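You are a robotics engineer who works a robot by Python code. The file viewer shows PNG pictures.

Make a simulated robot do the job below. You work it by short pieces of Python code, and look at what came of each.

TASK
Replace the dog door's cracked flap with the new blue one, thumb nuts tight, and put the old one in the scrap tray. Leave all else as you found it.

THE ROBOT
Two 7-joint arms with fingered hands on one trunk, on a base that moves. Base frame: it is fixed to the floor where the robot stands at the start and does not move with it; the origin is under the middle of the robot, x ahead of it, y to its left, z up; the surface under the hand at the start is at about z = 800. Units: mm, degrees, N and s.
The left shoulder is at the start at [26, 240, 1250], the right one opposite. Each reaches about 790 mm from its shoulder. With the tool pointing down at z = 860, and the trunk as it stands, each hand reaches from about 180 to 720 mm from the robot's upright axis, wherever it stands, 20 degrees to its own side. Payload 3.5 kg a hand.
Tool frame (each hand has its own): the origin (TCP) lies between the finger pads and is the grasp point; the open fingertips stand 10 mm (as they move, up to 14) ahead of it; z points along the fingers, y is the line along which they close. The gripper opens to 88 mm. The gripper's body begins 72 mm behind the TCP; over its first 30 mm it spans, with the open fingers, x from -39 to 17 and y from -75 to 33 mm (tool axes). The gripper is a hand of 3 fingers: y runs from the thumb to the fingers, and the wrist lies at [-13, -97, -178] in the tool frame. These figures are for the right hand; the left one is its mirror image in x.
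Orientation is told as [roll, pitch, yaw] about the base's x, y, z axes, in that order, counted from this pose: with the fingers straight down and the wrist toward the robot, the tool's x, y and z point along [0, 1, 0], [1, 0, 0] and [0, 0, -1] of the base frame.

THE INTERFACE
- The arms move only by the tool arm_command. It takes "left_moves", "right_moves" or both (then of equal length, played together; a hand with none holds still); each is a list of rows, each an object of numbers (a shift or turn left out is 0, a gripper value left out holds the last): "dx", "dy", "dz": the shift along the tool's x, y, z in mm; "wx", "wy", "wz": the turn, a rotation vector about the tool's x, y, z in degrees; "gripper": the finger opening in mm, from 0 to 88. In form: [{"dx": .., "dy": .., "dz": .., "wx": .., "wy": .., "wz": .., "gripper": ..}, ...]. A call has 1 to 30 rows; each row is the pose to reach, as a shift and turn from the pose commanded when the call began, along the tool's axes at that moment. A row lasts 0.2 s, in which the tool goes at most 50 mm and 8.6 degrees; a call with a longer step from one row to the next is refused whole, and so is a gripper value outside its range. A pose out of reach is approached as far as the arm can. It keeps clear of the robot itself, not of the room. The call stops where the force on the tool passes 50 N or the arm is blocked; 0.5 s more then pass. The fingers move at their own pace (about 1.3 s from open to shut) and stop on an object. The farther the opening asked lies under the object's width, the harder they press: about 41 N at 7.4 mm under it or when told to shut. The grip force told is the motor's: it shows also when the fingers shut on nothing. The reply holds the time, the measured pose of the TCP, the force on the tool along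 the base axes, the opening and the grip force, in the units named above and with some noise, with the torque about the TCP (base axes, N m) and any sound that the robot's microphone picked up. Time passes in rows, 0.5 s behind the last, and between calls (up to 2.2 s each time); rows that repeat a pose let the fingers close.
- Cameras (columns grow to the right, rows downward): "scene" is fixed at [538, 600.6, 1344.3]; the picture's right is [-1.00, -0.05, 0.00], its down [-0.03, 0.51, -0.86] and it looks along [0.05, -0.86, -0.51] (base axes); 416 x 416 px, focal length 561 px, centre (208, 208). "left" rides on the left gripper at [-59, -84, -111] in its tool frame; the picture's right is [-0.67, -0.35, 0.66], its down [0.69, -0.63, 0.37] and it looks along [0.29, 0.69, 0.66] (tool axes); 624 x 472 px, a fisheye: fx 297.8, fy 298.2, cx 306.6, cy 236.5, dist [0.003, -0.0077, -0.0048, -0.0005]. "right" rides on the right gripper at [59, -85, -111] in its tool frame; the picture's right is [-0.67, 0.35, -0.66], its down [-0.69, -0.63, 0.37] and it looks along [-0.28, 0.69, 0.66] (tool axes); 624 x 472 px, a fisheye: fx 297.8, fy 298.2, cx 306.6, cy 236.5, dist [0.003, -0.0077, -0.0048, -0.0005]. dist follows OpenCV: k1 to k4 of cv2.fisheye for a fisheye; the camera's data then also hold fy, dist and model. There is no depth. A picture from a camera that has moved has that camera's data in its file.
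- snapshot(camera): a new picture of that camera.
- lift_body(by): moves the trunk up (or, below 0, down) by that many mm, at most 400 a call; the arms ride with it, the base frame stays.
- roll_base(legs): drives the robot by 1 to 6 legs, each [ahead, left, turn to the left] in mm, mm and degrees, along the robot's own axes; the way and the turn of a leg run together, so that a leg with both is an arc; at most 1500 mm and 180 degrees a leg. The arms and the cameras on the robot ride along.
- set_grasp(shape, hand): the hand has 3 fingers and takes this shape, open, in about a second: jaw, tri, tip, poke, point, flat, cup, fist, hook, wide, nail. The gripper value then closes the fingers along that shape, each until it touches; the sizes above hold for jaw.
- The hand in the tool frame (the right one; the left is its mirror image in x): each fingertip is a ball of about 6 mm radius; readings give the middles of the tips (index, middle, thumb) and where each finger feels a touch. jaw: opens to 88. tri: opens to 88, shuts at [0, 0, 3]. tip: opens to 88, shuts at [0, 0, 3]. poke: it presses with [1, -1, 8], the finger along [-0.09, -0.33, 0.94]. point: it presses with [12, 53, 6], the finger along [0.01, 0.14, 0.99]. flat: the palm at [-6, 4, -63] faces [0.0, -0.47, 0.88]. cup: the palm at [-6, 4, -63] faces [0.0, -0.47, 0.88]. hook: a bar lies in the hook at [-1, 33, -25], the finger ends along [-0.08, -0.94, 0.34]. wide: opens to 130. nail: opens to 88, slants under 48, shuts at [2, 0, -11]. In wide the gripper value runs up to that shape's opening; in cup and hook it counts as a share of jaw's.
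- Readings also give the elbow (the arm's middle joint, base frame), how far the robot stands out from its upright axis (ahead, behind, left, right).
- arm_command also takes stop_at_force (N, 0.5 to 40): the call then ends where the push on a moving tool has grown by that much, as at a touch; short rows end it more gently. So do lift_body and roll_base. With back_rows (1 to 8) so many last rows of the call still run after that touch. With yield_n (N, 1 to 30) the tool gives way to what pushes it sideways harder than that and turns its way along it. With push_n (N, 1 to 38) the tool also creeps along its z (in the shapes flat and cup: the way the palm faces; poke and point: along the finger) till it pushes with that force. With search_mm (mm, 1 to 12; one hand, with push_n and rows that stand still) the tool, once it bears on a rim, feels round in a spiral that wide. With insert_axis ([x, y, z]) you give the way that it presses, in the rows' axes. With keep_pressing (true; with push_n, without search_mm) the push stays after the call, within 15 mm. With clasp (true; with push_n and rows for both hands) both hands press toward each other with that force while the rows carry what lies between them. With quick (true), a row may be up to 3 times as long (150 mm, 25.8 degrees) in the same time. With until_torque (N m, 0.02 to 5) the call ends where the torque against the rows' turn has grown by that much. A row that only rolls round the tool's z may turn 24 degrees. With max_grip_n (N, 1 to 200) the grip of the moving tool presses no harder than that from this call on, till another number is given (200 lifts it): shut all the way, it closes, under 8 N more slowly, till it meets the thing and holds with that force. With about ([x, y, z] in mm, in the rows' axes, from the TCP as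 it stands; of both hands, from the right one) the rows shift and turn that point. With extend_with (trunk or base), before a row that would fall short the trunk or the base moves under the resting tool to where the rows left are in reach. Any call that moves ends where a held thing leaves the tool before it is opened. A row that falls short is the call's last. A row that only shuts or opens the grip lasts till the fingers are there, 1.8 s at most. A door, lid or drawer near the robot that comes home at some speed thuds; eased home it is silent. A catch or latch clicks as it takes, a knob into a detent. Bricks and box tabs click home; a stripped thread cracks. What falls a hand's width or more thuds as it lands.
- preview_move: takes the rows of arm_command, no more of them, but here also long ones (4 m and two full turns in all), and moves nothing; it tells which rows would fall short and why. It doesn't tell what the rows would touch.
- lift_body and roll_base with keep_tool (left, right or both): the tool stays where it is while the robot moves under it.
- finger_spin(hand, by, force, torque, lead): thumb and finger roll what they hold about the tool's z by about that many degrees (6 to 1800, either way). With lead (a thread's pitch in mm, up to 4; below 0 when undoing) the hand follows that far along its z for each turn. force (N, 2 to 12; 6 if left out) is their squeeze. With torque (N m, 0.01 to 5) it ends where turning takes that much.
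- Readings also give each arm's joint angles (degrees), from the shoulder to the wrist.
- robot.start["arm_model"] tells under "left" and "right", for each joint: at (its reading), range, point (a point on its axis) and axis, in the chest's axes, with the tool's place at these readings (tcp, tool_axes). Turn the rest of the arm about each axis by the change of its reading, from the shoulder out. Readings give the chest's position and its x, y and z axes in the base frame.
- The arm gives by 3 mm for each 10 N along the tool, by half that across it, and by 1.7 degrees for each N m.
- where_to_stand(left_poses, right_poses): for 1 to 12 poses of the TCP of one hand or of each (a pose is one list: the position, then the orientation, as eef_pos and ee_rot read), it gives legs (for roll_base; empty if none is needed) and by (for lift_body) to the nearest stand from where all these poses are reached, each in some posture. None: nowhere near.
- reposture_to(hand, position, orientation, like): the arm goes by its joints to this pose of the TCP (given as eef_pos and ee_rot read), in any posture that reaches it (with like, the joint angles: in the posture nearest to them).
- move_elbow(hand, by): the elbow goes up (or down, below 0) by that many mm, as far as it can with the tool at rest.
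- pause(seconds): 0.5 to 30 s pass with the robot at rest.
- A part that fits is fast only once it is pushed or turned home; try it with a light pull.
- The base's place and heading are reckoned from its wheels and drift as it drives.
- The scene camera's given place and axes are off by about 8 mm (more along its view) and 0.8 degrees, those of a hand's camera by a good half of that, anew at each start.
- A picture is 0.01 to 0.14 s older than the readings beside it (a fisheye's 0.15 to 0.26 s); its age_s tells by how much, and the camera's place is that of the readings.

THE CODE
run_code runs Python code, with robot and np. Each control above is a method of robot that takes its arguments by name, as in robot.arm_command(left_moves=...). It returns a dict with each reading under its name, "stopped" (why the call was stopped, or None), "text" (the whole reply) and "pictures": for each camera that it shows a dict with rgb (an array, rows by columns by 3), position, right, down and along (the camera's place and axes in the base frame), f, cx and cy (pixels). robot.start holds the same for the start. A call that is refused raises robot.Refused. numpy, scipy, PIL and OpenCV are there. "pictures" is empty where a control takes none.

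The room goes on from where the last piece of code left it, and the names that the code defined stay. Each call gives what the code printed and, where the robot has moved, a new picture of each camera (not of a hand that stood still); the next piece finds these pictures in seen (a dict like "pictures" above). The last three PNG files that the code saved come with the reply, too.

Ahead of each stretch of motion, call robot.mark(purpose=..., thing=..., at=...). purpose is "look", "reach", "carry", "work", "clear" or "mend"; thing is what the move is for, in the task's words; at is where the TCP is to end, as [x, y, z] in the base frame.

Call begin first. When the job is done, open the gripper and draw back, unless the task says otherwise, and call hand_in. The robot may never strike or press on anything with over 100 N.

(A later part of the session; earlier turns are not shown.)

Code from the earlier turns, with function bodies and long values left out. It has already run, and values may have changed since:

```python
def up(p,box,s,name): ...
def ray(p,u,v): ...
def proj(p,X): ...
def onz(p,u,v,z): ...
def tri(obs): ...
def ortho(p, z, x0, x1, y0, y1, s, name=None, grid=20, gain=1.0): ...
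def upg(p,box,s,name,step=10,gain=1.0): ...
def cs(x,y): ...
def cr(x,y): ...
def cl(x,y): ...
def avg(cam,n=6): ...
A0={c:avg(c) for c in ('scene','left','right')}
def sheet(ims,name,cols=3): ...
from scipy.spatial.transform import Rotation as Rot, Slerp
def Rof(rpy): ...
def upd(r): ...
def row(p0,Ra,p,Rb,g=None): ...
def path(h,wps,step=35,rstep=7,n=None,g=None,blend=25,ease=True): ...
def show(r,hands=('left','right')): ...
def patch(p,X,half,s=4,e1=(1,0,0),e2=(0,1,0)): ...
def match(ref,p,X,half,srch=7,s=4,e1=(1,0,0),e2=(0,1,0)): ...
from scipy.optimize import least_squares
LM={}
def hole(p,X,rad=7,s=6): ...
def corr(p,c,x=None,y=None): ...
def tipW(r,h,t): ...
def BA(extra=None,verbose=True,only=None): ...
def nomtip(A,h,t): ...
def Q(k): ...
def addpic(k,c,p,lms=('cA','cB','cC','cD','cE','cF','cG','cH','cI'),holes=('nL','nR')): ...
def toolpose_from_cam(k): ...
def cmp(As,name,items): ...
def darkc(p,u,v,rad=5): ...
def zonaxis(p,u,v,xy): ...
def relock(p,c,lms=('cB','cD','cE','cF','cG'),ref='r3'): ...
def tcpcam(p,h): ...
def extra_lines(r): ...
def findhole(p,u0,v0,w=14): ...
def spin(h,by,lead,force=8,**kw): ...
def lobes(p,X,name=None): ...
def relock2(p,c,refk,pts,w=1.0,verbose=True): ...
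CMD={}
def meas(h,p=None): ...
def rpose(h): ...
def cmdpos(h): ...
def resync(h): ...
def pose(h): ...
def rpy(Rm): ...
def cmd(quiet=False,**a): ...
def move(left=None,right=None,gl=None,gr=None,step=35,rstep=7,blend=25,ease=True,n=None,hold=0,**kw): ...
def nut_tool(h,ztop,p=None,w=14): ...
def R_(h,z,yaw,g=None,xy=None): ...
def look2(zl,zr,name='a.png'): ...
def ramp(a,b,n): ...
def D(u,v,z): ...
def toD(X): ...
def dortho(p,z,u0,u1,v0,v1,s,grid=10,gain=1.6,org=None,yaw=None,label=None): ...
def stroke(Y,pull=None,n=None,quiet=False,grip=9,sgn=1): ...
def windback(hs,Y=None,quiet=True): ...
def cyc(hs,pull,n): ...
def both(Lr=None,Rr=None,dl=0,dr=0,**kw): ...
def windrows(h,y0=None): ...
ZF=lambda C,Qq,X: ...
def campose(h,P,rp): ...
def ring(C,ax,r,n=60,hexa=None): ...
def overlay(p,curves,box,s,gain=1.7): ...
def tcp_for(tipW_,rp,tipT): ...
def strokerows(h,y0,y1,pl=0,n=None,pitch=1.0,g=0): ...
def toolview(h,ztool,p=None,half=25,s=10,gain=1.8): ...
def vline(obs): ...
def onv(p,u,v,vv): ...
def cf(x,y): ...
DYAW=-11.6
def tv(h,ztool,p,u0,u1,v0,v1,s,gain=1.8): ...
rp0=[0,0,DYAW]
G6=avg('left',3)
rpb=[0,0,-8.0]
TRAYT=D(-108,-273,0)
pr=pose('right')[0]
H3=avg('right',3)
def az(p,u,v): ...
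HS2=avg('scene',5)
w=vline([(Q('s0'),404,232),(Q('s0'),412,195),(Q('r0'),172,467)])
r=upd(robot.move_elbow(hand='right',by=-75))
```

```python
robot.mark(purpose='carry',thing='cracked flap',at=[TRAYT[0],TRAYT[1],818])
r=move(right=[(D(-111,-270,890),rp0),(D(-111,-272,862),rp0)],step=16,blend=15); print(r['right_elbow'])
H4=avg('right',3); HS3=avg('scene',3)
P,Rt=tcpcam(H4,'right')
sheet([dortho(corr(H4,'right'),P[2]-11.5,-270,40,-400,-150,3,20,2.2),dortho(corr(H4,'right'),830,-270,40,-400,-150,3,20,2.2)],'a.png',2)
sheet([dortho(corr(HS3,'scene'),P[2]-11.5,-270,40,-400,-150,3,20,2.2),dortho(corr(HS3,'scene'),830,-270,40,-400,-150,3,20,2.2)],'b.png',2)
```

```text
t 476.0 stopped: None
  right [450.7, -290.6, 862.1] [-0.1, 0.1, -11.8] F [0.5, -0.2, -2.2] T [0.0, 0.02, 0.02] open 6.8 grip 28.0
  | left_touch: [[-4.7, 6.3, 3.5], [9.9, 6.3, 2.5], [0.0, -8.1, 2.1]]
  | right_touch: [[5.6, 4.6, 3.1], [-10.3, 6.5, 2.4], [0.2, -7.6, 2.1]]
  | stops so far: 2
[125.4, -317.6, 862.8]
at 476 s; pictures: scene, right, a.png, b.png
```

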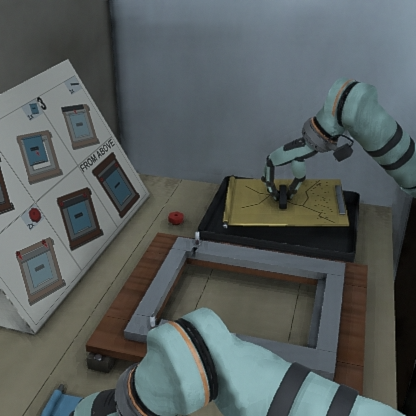

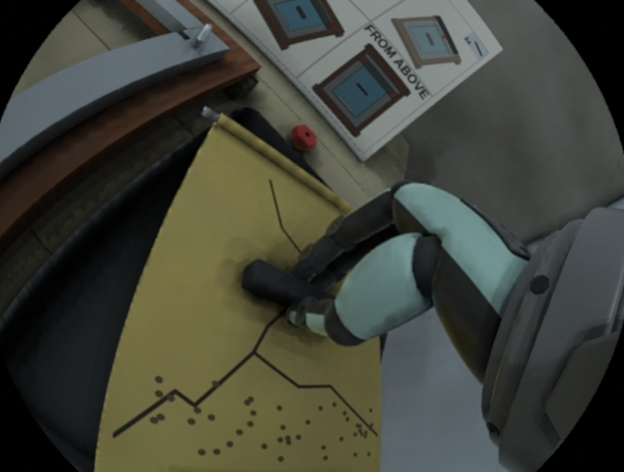

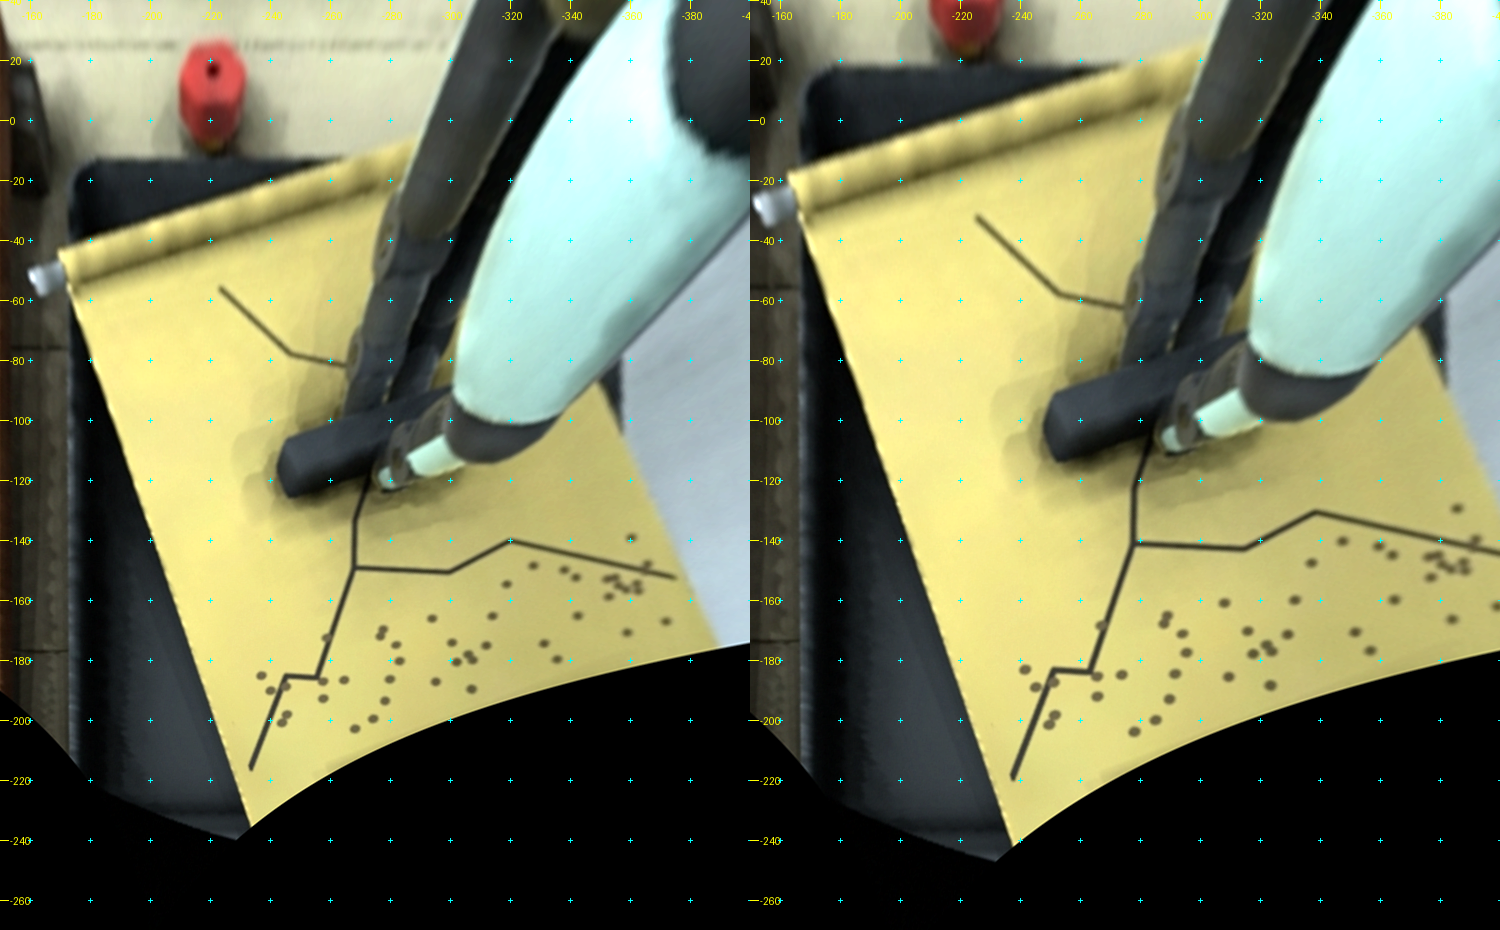

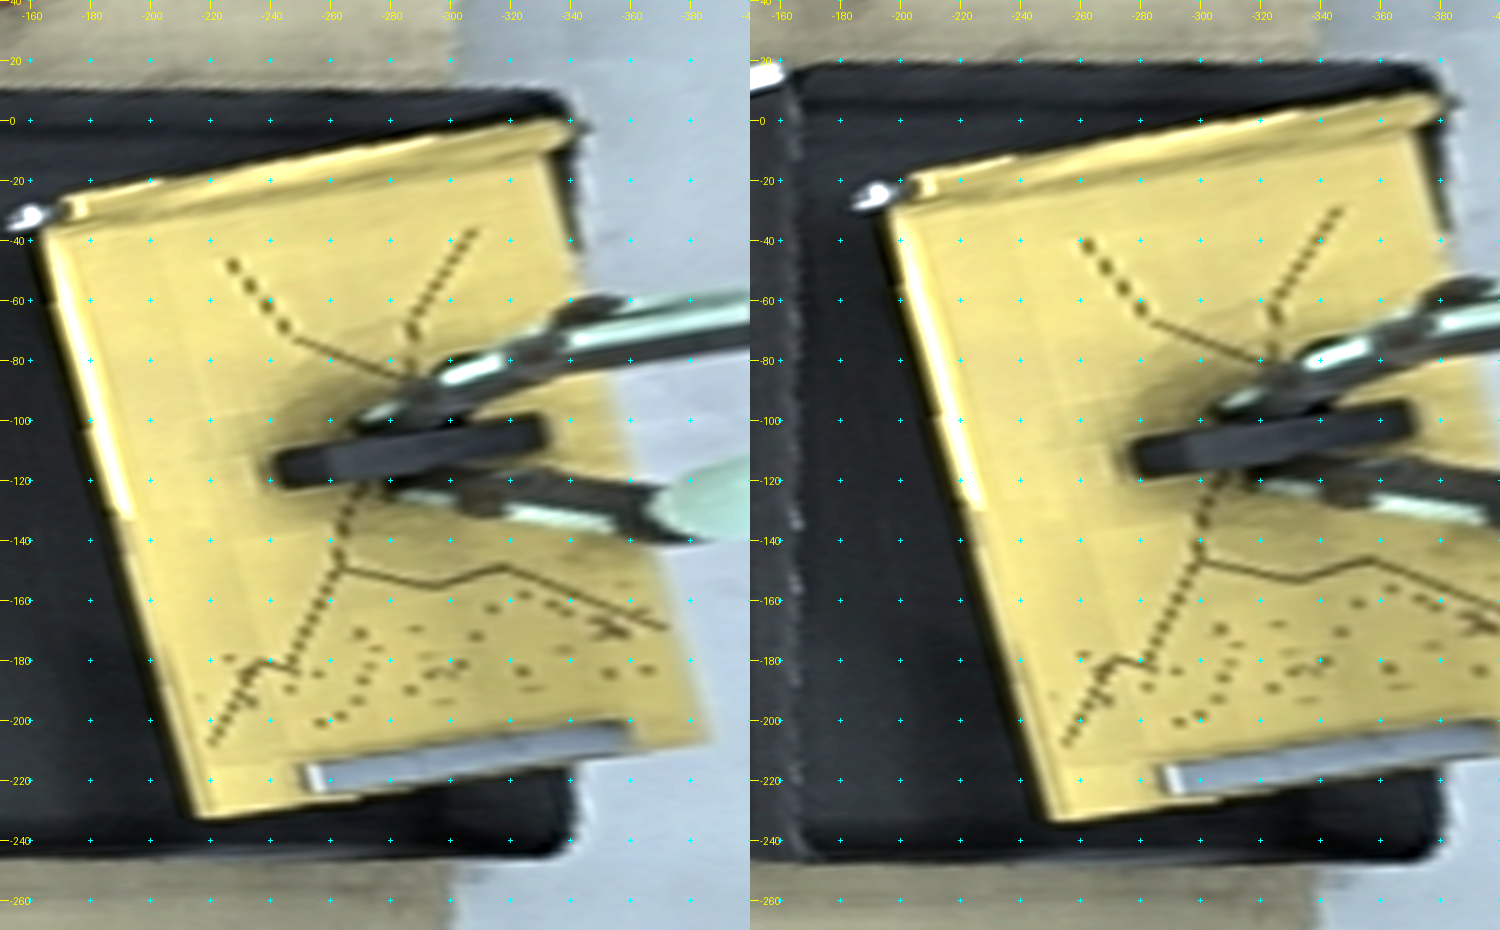

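```python
FL={n:toD(LM[n])-np.array([-97.3,0,836.8]) for n in ('cA','cB','cC','cD','cE','cF','cG','cI')}
def d2px(p,z,x,y,u1=40,v1=-150,s=3): return proj(p,D(u1-y/s,v1-x/s,z))
qh=corr(H4,'right'); qs=corr(HS3,'scene'); zz=P[2]-11.5
ob=[(qh,'cA',d2px(qh,zz,354,568)),(qh,'cI',d2px(qh,zz,449,572)),(qh,'cC',d2px(qh,zz,510,541)),(qh,'cD',d2px(qh,zz,289,353)),(qh,'cE',d2px(qh,zz,219,287)),
    (qs,'cA',d2px(qs,zz,340,566)),(qs,'cI',d2px(qs,zz,433,586)),(qs,'cC',d2px(qs,zz,503,566)),(qs,'cD',d2px(qs,zz,292,338)),(qs,'cE',d2px(qs,zz,228,260)),(qs,'cF',d2px(qs,zz,473,230)),(qs,'cG',d2px(qs,zz,411,325))]
def fl(x,X): Y=Rot.from_euler('xyz',x[3:],degrees=True).apply(X)+x[:3]; return Y
f=lambda x: np.concatenate([proj(p,D(*fl(x,FL[n])))-uv for p,n,uv in ob])
o=least_squares(f,[-111,-272,850,0,0,10]); print(o.x.round(1),np.abs(o.fun).max(),toD(P))
for nm,X in (('pinL',[97.3,91,0]),('pinR',[97.3,-91,0]),('nearL',[-110,80,-3]),('nearR',[-110,-80,-3]),('handle',[0,0,7])): print(nm,fl(o.x,np.array(X,float)).round(1))
print(r['right_fingertips'])
upg(H4,(220,220,360,360),7,'a.png',10,2.4)
```

```text
[-1.116e+02 -2.753e+02  8.517e+02 -8.000e-01  3.200e+00  1.800e+01] 4.730758111758689 [-110.4 -271.7  862.2]
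pinL [ -47.3 -158.8  844.9]
pinR [   8.9 -331.9  847.5]
nearL [-241.  -233.2  853.7]
nearR [-191.5 -385.4  856. ]
handle [-111.3 -275.1  858.7]
[[5.0, 9.0, 2.6], [-10.3, 9.0, 1.9], [0.6, -11.4, 2.5]]
at 476 s; pictures: a.png
```

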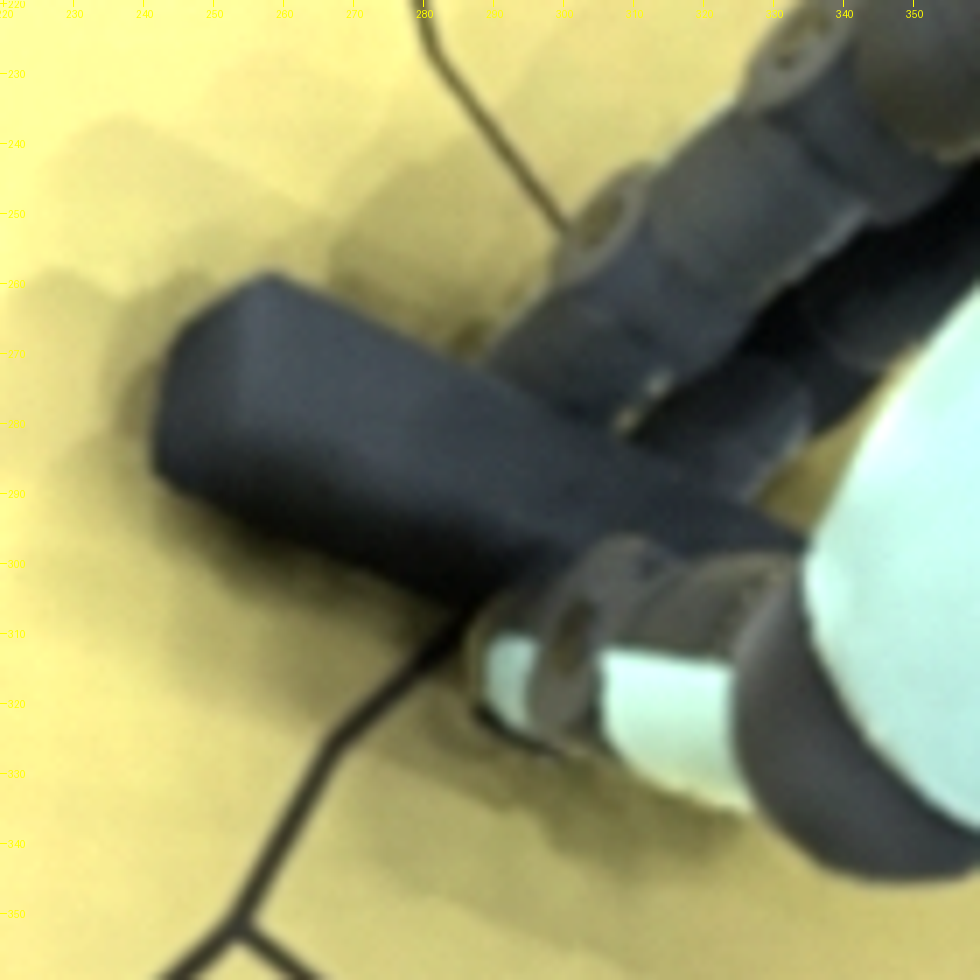

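```python
def flapyaw(p):
    P,Rt=tcpcam(p,'right'); q=corr(p,'right'); 
    I=np.array(dortho(q,P[2]-11.5,-200,0,-330,-150,2,1000,1.0)).astype(float)
    m=(I[...,0]>1.25*I[...,2])&(I[...,1]>1.2*I[...,2])&(I[...,0]>60)
    rows=np.arange(170,330); e=[np.argmax(m[i]) for i in rows]; k=np.polyfit(rows,e,1)[0]; return np.degrees(np.arctan(k))
print('before',flapyaw(H4),flapyaw(H3))
for i in range(3):
    r=upd(robot.pause(seconds=0.5)); p=robot.snapshot(camera='right')['pictures']['right']
    print(r['time_s'],round(flapyaw(p),1),r['right_opening'],r['right_gripper_force'],r['right_fingertips'],r.get('right_touch'))
```

```text
before 18.713938389964248 9.532022038923825
476.5 -8.1 6.6 28.1 [[4.3, 7.9, 3.2], [-11.2, 7.3, 2.0], [2.0, -11.8, 3.3]] [[4.8, 5.6, 3.7], [-10.3, 2.8, 2.1], [2.8, -9.3, 2.2]]
477.0 -11.2 7.0 27.8 [[4.2, 8.4, 2.7], [-11.2, 7.3, 2.0], [2.2, -11.8, 2.1]] [[4.0, 5.7, 3.1], [-10.1, 3.7, 1.8], [2.0, -7.8, 2.4]]
477.5 -8.0 7.0 27.6 [[4.9, 8.8, 2.7], [-11.0, 7.8, 2.3], [0.9, -11.9, 2.5]] [[5.3, 5.9, 3.7], [-9.6, 4.5, 2.7], [1.3, -8.2, 2.2]]
at 477 s; pictures: scene
```

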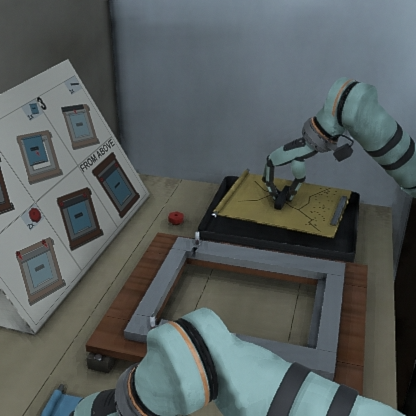

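```python
H5=avg('right',2); HS4=avg('scene',2); P,Rt=tcpcam(H5,'right'); print(H5['age_s'],HS4['age_s'],flapyaw(H5))
sheet([dortho(corr(H5,'right'),P[2]-11,-270,40,-400,-150,3,20,2.0),dortho(corr(HS4,'scene'),P[2]-11,-270,40,-400,-150,3,20,2.0)],'a.png',2)
```

```text
0.203 0.102 -7.986682681006974
at 477 s; pictures: a.png
```

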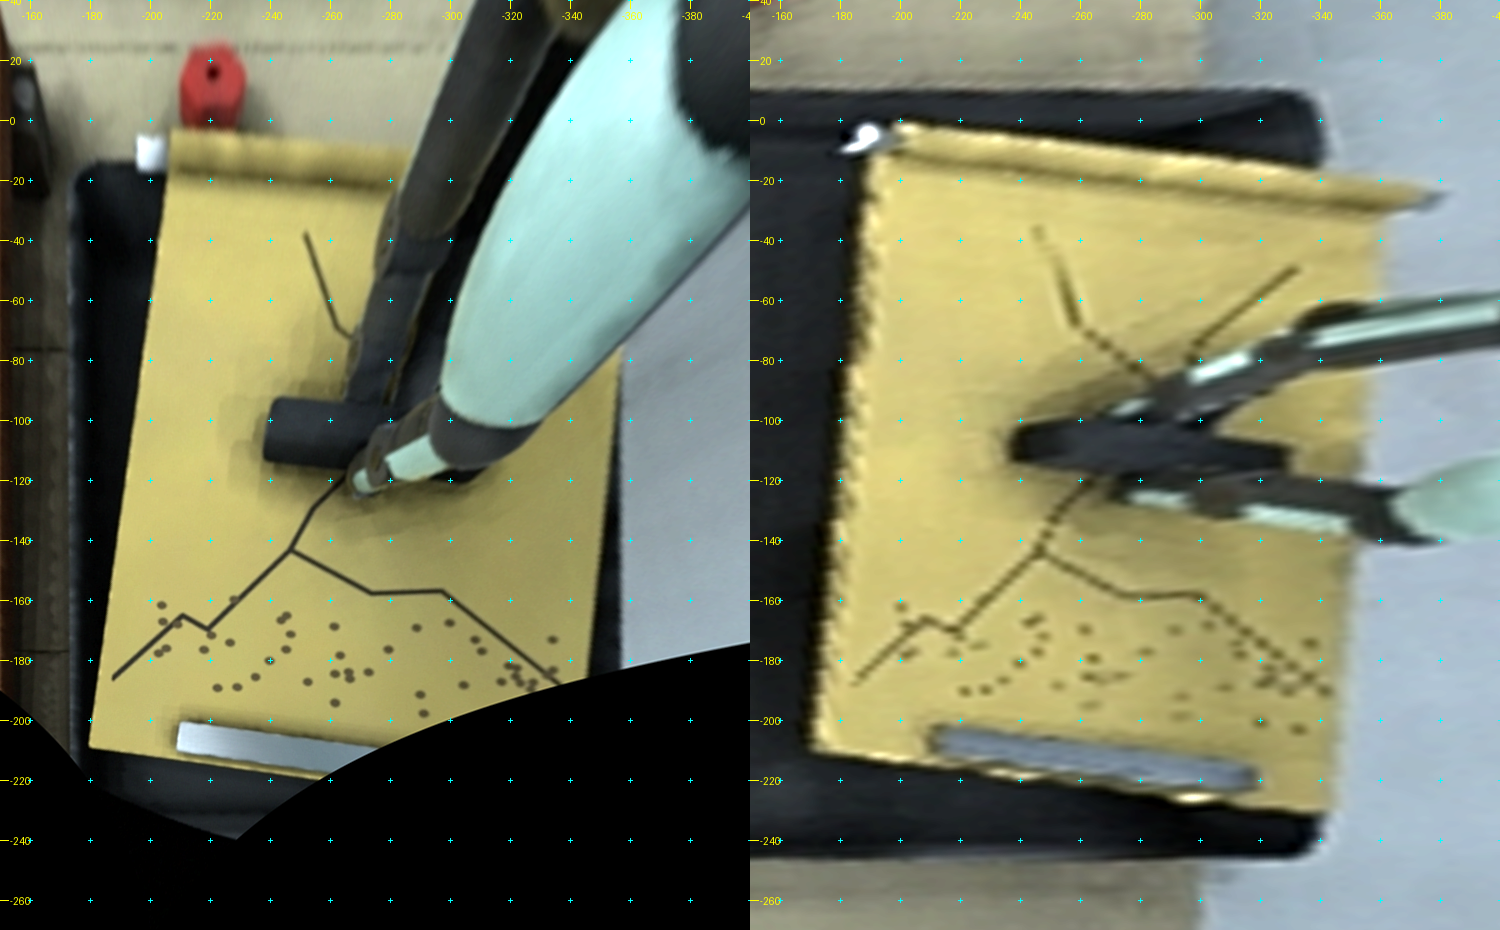

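```python
rp1=[0,0,DYAW+7]
r=move(right=[(D(-111,-272,856),rp1),(D(-111,-272,846),rp1)],step=4,rstep=2,blend=2,stop_at_force=5); print(r['right_elbow'],flapyaw(avg('right',1)))
if not r['stopped']:
    r=cmd(right_moves=[dict(dz=d) for d in np.arange(3,35,2.5)],stop_at_force=4); print(r['right_elbow'],r['right_fingertips'])
H5=avg('right',2); HS4=avg('scene',2); P,Rt=tcpcam(H5,'right')
sheet([dortho(corr(H5,'right'),P[2]-11,-270,40,-400,-150,3,20,2.0),dortho(corr(HS4,'scene'),P[2]-11,-270,40,-400,-150,3,20,2.0)],'a.png',2)
```

```text
t 479.7 stopped: None
  right [450.3, -289.3, 845.8] [-0.1, -0.1, -4.6] F [-0.1, 0.2, -2.0] T [0.04, 0.02, 0.0] open 8.0 grip 27.8
  | left_touch: [[-5.1, 5.7, 3.8], [11.2, 6.4, 2.8], [0.6, -7.9, 2.3]]
  | right_touch: [[4.7, 6.2, 3.3], [-10.7, 6.1, 1.4], [-0.7, -7.4, 2.4]]
  | stops so far: 2
[118.0, -336.4, 865.9] 9.925919751981873
t 481.9 stopped: stopped in row 8 (right hand): the force on the tool changed by as much as was asked; the commanded pose now lies on the row's line, as far along as the tool got
  right [450.7, -290.0, 830.1] [0.0, -0.1, -4.8] F [0.8, -0.5, -0.9] T [0.08, -0.03, -0.03] open 8.7 grip 28.0
  | left_touch: [[-5.1, 5.9, 4.2], [9.3, 4.8, 2.5], [0.6, -8.0, 2.0]]
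  | right_touch: [[7.2, 5.2, 3.2], [-6.1, 5.7, 1.5], [0.9, -8.5, 1.9]]
  | stops so far: 2
  | stopped in row 8 (right hand): the force on the tool changed by as much as was asked; the commanded pose now lies on the row's line, as far along as the tool got
[105.9, -336.9, 865.1] [[5.7, 6.9, 2.3], [-6.1, 8.9, 1.9], [0.2, -12.8, 2.0]]
at 482 s; pictures: scene, right, a.png
```

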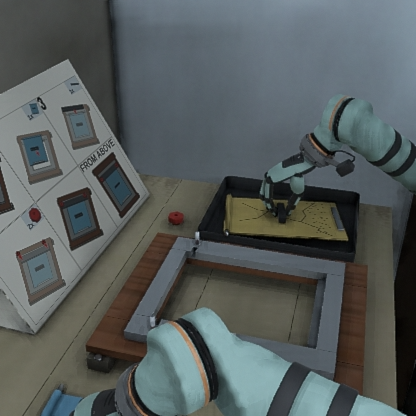

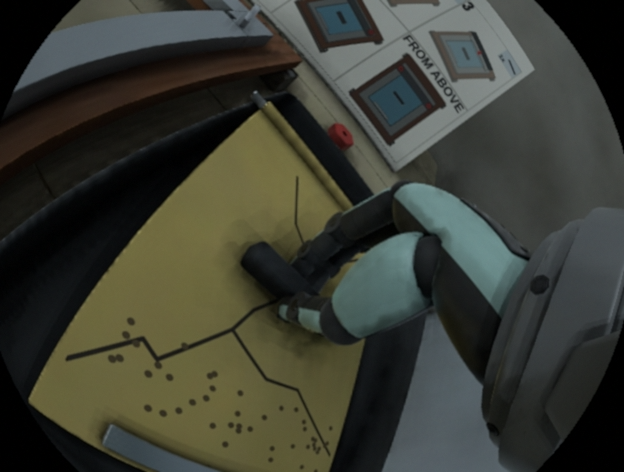

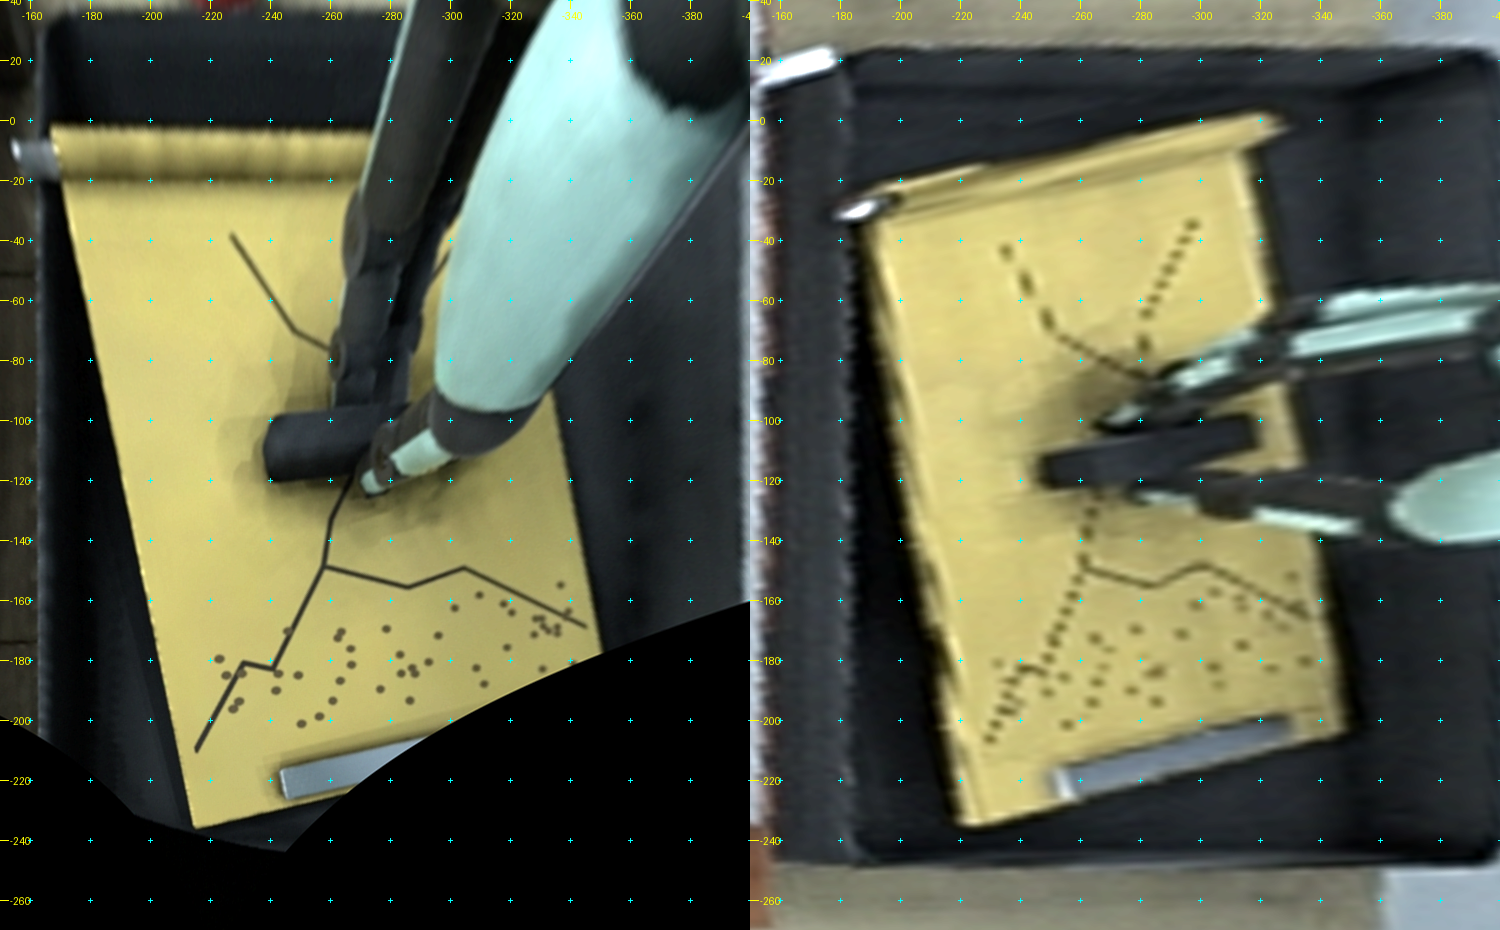

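```python
robot.mark(purpose='mend',thing='cracked flap',at=[TRAYT[0],TRAYT[1],818])
rp1=[0,0,-16.5]
r=move(right=[(D(-111,-275,830),rp1)],n=7,hold=1,stop_at_force=6); print(r['right_elbow'],flapyaw(avg('right',1)))
H5=avg('right',2); HS4=avg('scene',2); P,Rt=tcpcam(H5,'right')
sheet([dortho(corr(H5,'right'),P[2]-11,-270,40,-400,-150,3,20,2.0),dortho(corr(HS4,'scene'),P[2]-11,-270,40,-400,-150,3,20,2.0)],'a.png',2)
```

```text
t 483.8 stopped: None
  right [448.8, -293.0, 829.6] [-0.1, -0.1, -16.3] F [-0.2, -0.2, -2.7] T [0.02, 0.01, 0.03] open 7.7 grip 27.6
  | left_touch: [[-5.5, 6.0, 4.2], [10.3, 6.0, 2.7], [-0.1, -8.8, 2.0]]
  | right_touch: [[4.4, 6.4, 2.9], [-8.1, 5.0, 2.1], [3.1, -7.7, 2.9]]
  | stops so far: 2
[109.5, -313.9, 858.3] -14.01349052696494
at 484 s; pictures: scene, right, a.png
```

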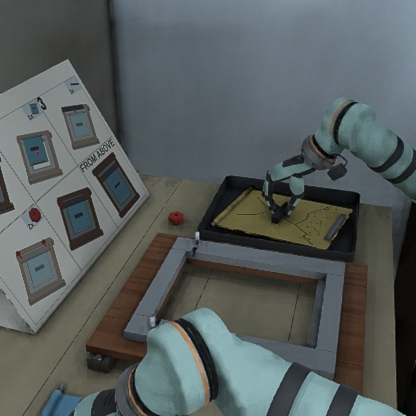

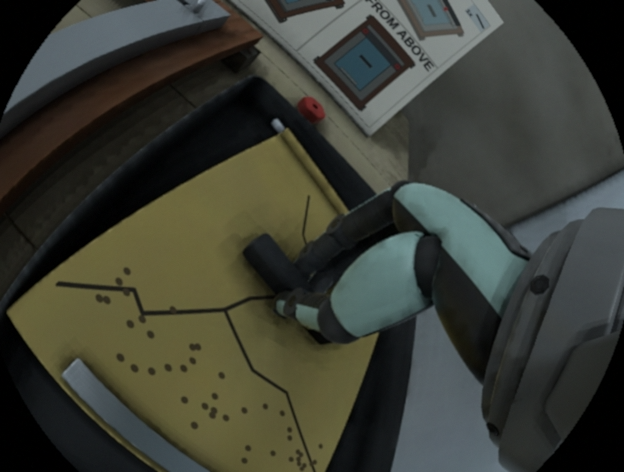

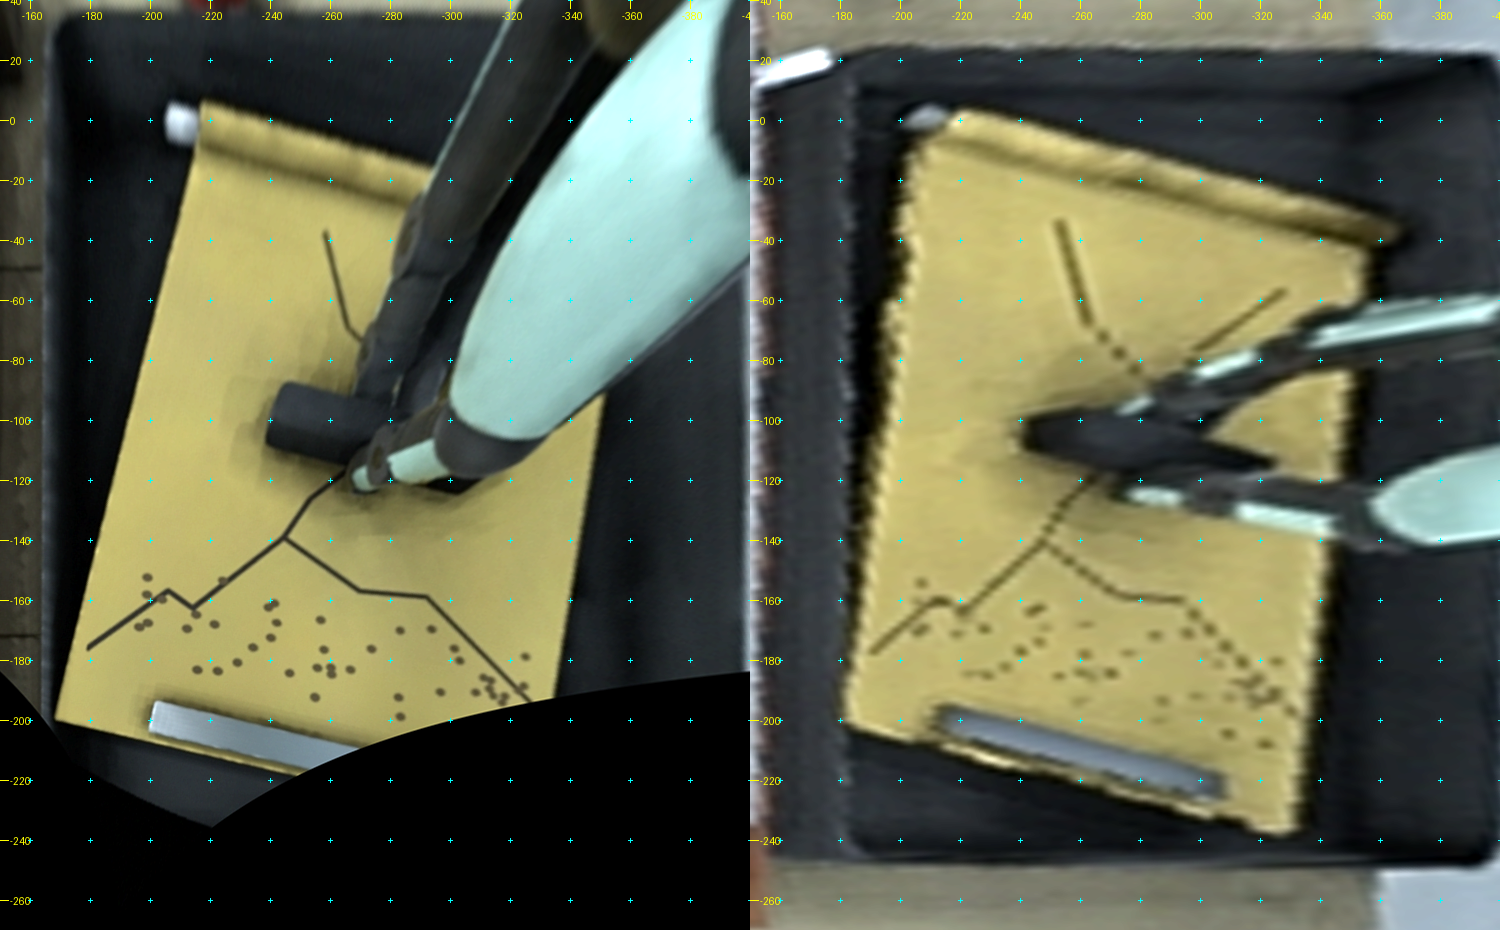

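```python
robot.mark(purpose='carry',thing='cracked flap',at=[TRAYT[0],TRAYT[1],818])
r=move(right=[(D(-111,-274,829),[0,0,-10])],n=4,gr=9.0,max_grip_n=200); print(r['right_fingertips'],flapyaw(avg('right',1)))
for i in range(3):
    r=cmd(right_moves=[dict(dz=0.8)],quiet=True); p=robot.snapshot(camera='right')['pictures']['right']
    print(r['time_s'],round(flapyaw(p),1),r['right_opening'],r['right_gripper_force'],r['right_ft_force'],r['right_fingertips'],r.get('right_touch'))
```

```text
t 485.1 stopped: None
  right [450.2, -291.4, 830.5] [-0.2, 0.2, -10.0] F [-1.0, 0.8, 2.4] T [0.01, -0.02, -0.03] open 8.4 grip 5.7
  | left_touch: [[-4.1, 6.1, 3.8], [9.8, 6.2, 3.2], [0.6, -7.6, 3.0]]
  | right_touch: [[5.2, 5.8, 8.0], -, [-2.4, -9.6, 7.6]]
  | stops so far: 2
[[4.4, 6.5, 3.0], [-9.2, 8.9, 3.1], [1.4, -8.5, 1.7]] -9.473809253886515
485.8 -9.6 7.7 1.3 [0.1, -0.1, 2.6] [[5.0, 6.1, 2.7], [-9.0, 7.5, 2.9], [0.8, -9.9, 1.7]] [[5.3, 5.9, 8.0], None, [-1.2, -10.1, 7.5]]
486.5 -9.4 8.6 5.5 [-0.2, 0.5, 4.6] [[4.7, 8.1, 2.7], [-9.0, 7.5, 2.9], [0.5, -8.5, 1.7]] [[4.4, 6.2, 7.2], None, [0.4, -9.7, 7.8]]
487.2 -8.9 6.4 0.8 [0.1, 0.0, 7.5] [[4.6, 6.4, 3.2], [-9.0, 7.5, 2.9], [0.2, -8.9, 1.8]] [[5.7, 6.5, 8.1], None, [0.4, -8.4, 7.5]]
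at 487 s; pictures: scene, right
```

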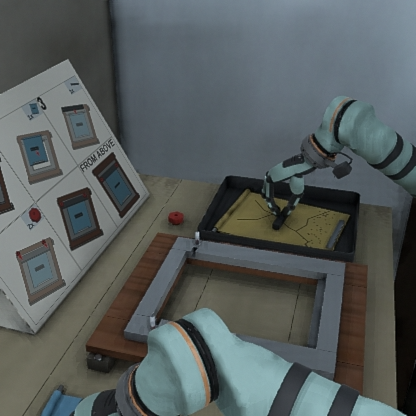

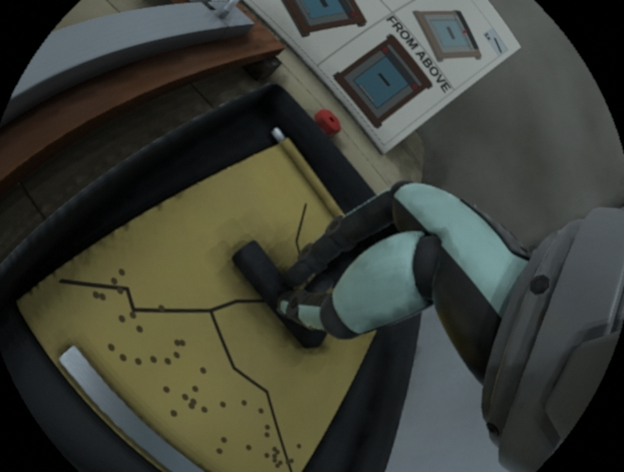

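```python
robot.mark(purpose='clear',thing='cracked flap',at=[642,-283,885])
pr=pose('right')[0]
Rr=[dict(dz=-3,gripper=14),dict(dz=-8,gripper=30)]
Rr+=[w for w in path('right',[(pr+[0,0,55],[0,0,-10]),([642,-283,885],[0,0,15])],step=28,blend=30,g=44) if w['dz']<-10]
r=cmd(right_moves=Rr,max_grip_n=8); print(r['right_elbow'])
HS5=avg('scene',4); J1=avg('right',4)
dortho(corr(HS5,'scene'),807,-280,50,-420,-140,3,20,2.0).save('a.png')
sheet([dortho(corr(J1,'right'),845,-240,50,-130,130,3,20,1.8),dortho(corr(HS5,'scene'),845,-240,50,-130,130,3,20,1.8)],'b.png',2)
```

```text
t 490.6 stopped: None
  right [641.0, -280.8, 885.9] [0.3, 0.2, 15.1] F [-0.4, 0.0, 0.0] T [0.0, 0.03, -0.03] open 43.2 grip 0.1
  | left_touch: [[-5.1, 5.6, 3.9], [10.1, 5.9, 3.5], [-0.6, -8.0, 2.3]]
  | stops so far: 2
[280.2, -334.6, 959.2]
at 491 s; pictures: scene, right, a.png, b.png
```

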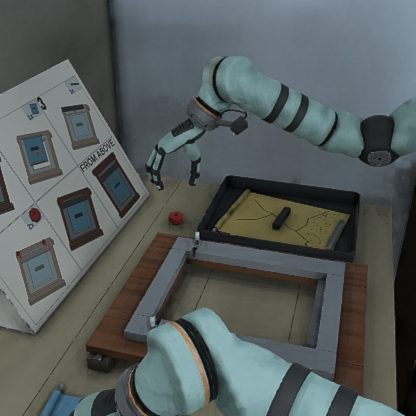

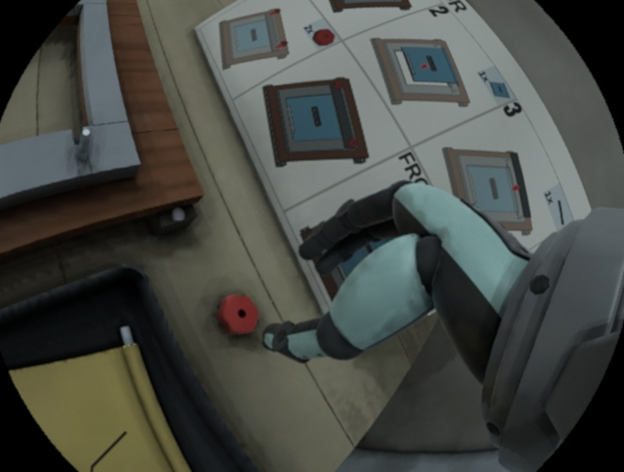

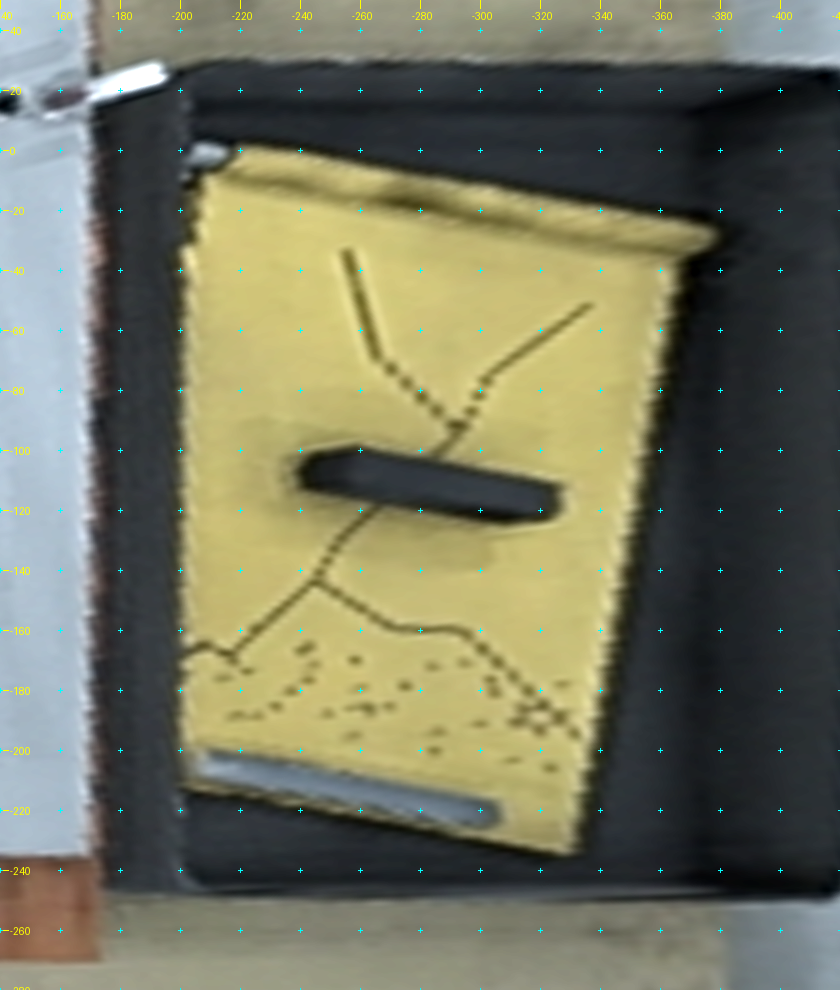

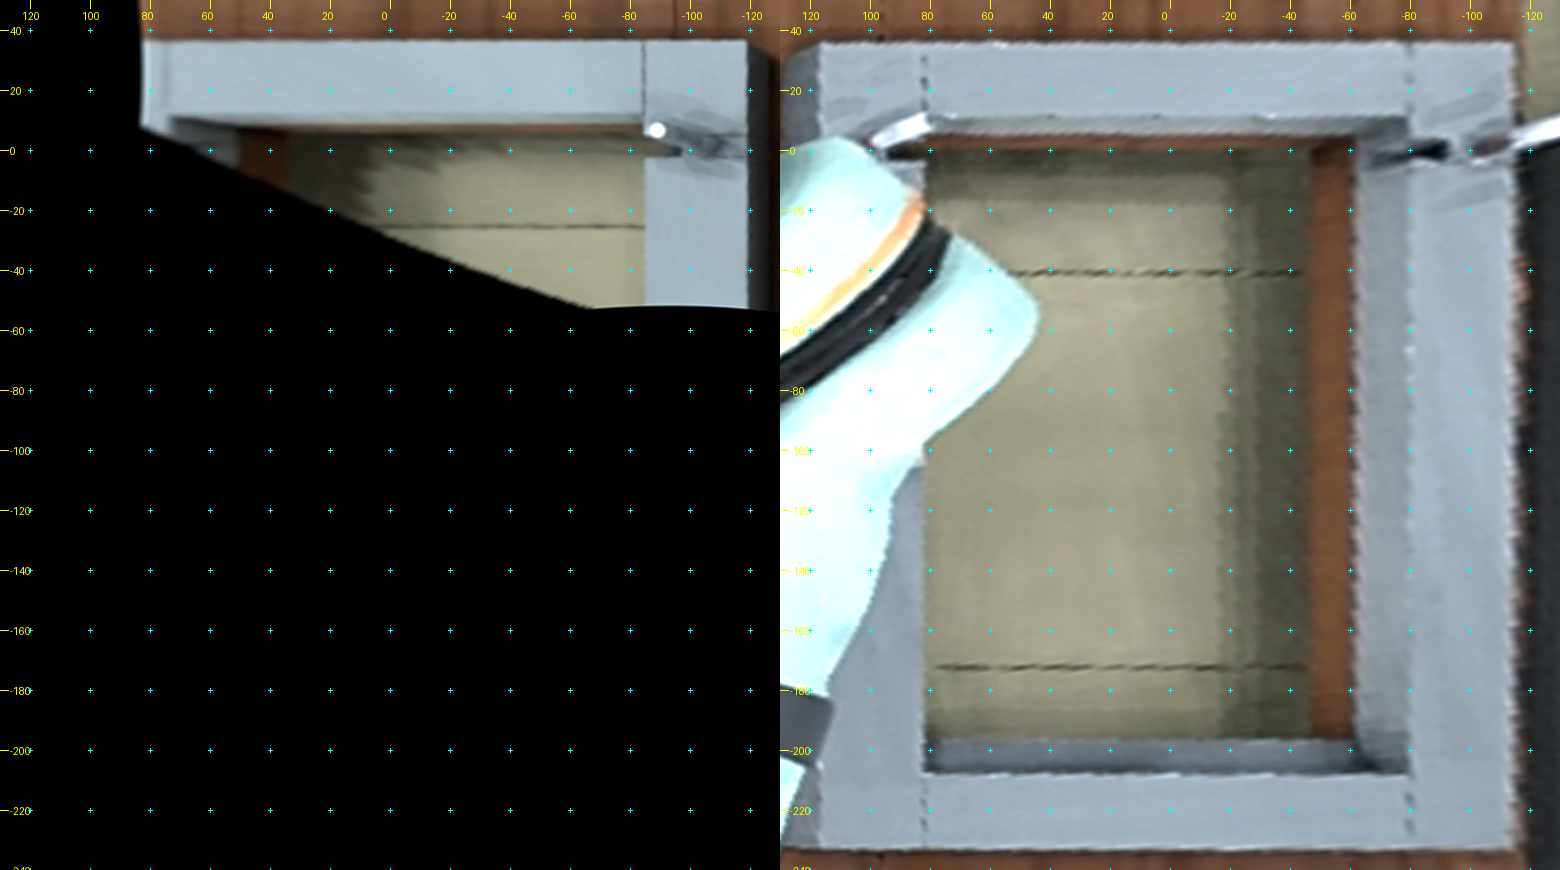

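```python
robot.mark(purpose='carry',thing='new blue flap',at=D(-97.3,-1,848).round().tolist())
K0=avg('left',4); print(pose('left')[0],rpy(pose('left')[1]))
r=cmd(left_moves=[dict(dz=-d,gripper=0) for d in (0,0.5,2,4,7,10,12,13,13)],max_grip_n=200); print(r['left_fingertips'])
K1=avg('left',2)
sheet([tv('left',11,G,-125,125,-105,105,3.2,1.6) for G in (K0,K1)],'a.png',2)
```

```text
[660.49855595 222.49875363 813.60358044] [ 4.12540898e-03  9.00783087e-04 -8.00201325e+00]
t 493.2 stopped: None
  left [659.7, 222.1, 826.5] [0.0, 0.0, -8.0] F [0.2, -1.1, -1.3] T [0.01, -0.02, -0.03] open 5.3 grip 40.9
  | left_touch: [[-5.1, 5.9, 2.1], [8.6, 5.9, 3.0], [-0.3, -7.8, 1.5]]
  | stops so far: 2
[[-5.2, 9.0, 2.2], [9.0, 9.0, 2.9], [0.9, -11.1, 0.9]]
at 493 s; pictures: scene, left, a.png
```

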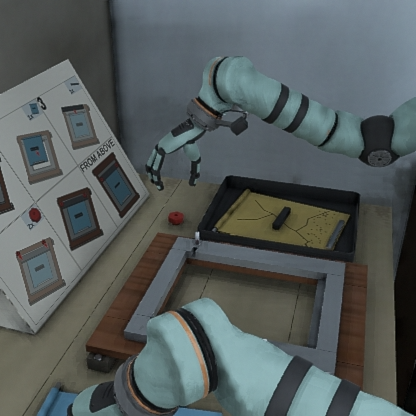

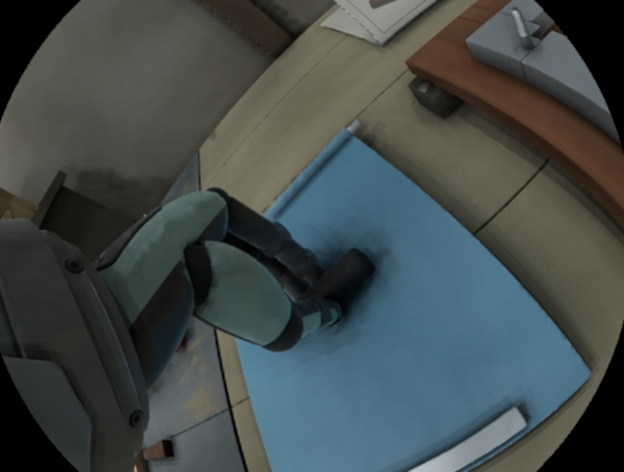

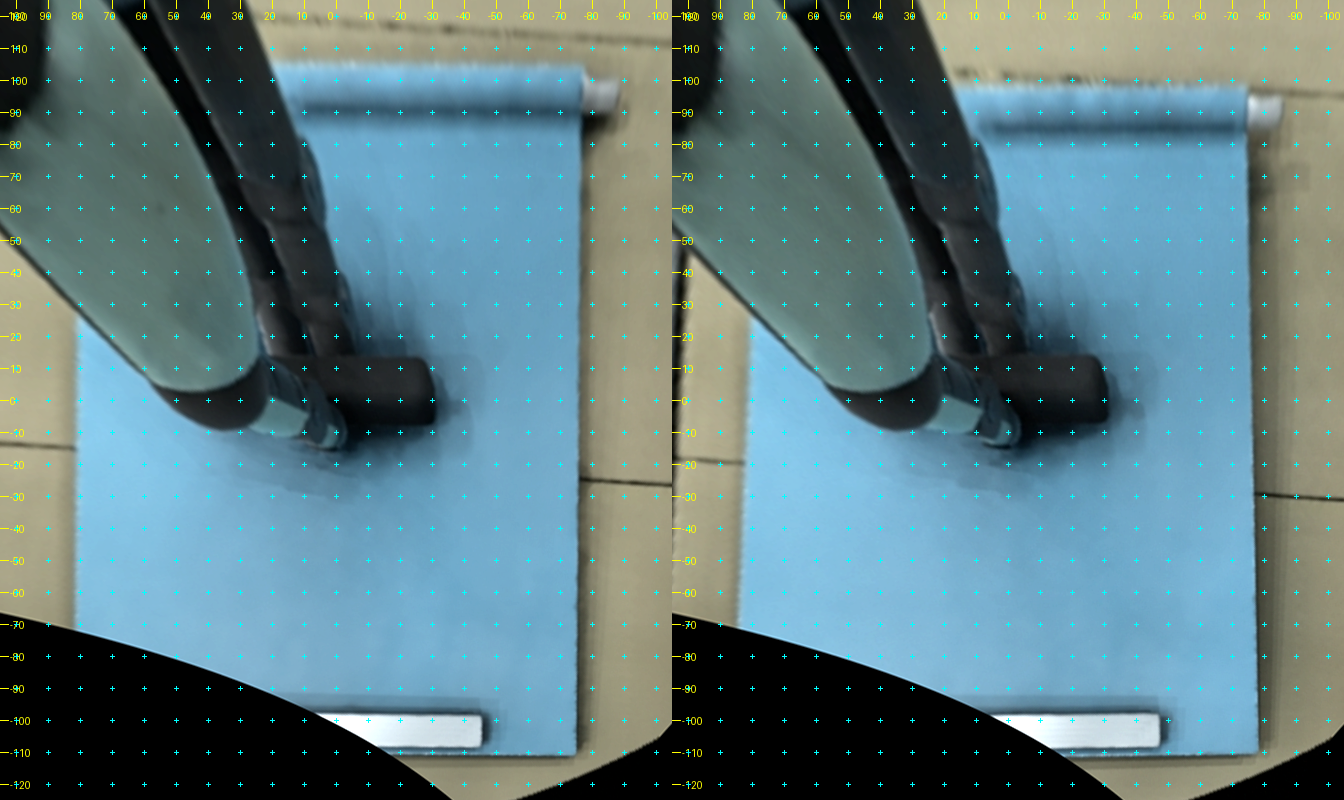

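```python
pl=pose('left')[0]
r=move(left=[([pl[0],pl[1],905],rpb),(D(-97.3,-2,903),rp0),(D(-97.3,-2,876),rp0)],step=20,blend=30,hold=2); print(r['left_fingertips'],r['left_elbow'])
K2=avg('left',3); KS=avg('scene',3); KR=avg('right',3)
sheet([tv('left',11,G,-125,125,-105,105,3.2,1.6) for G in (K1,K2)],'a.png',2)
```

```text
t 499.1 stopped: None
  left [518.1, -28.8, 875.3] [0.1, -0.1, -11.8] F [0.15, -0.19, -2.15] T [-0.01, 0.01, 0.02] open 5.4 grip 40.7
  | left_touch: [[-5.1, 5.6, 3.1], [8.3, 6.4, 2.3], [0.7, -7.9, 1.4]]
  | stops so far: 2
[[-5.2, 9.0, 2.2], [8.1, 8.8, 3.5], [0.9, -11.1, 0.9]] [303.6, 246.5, 958.1]
at 499 s; pictures: scene, left, a.png
```

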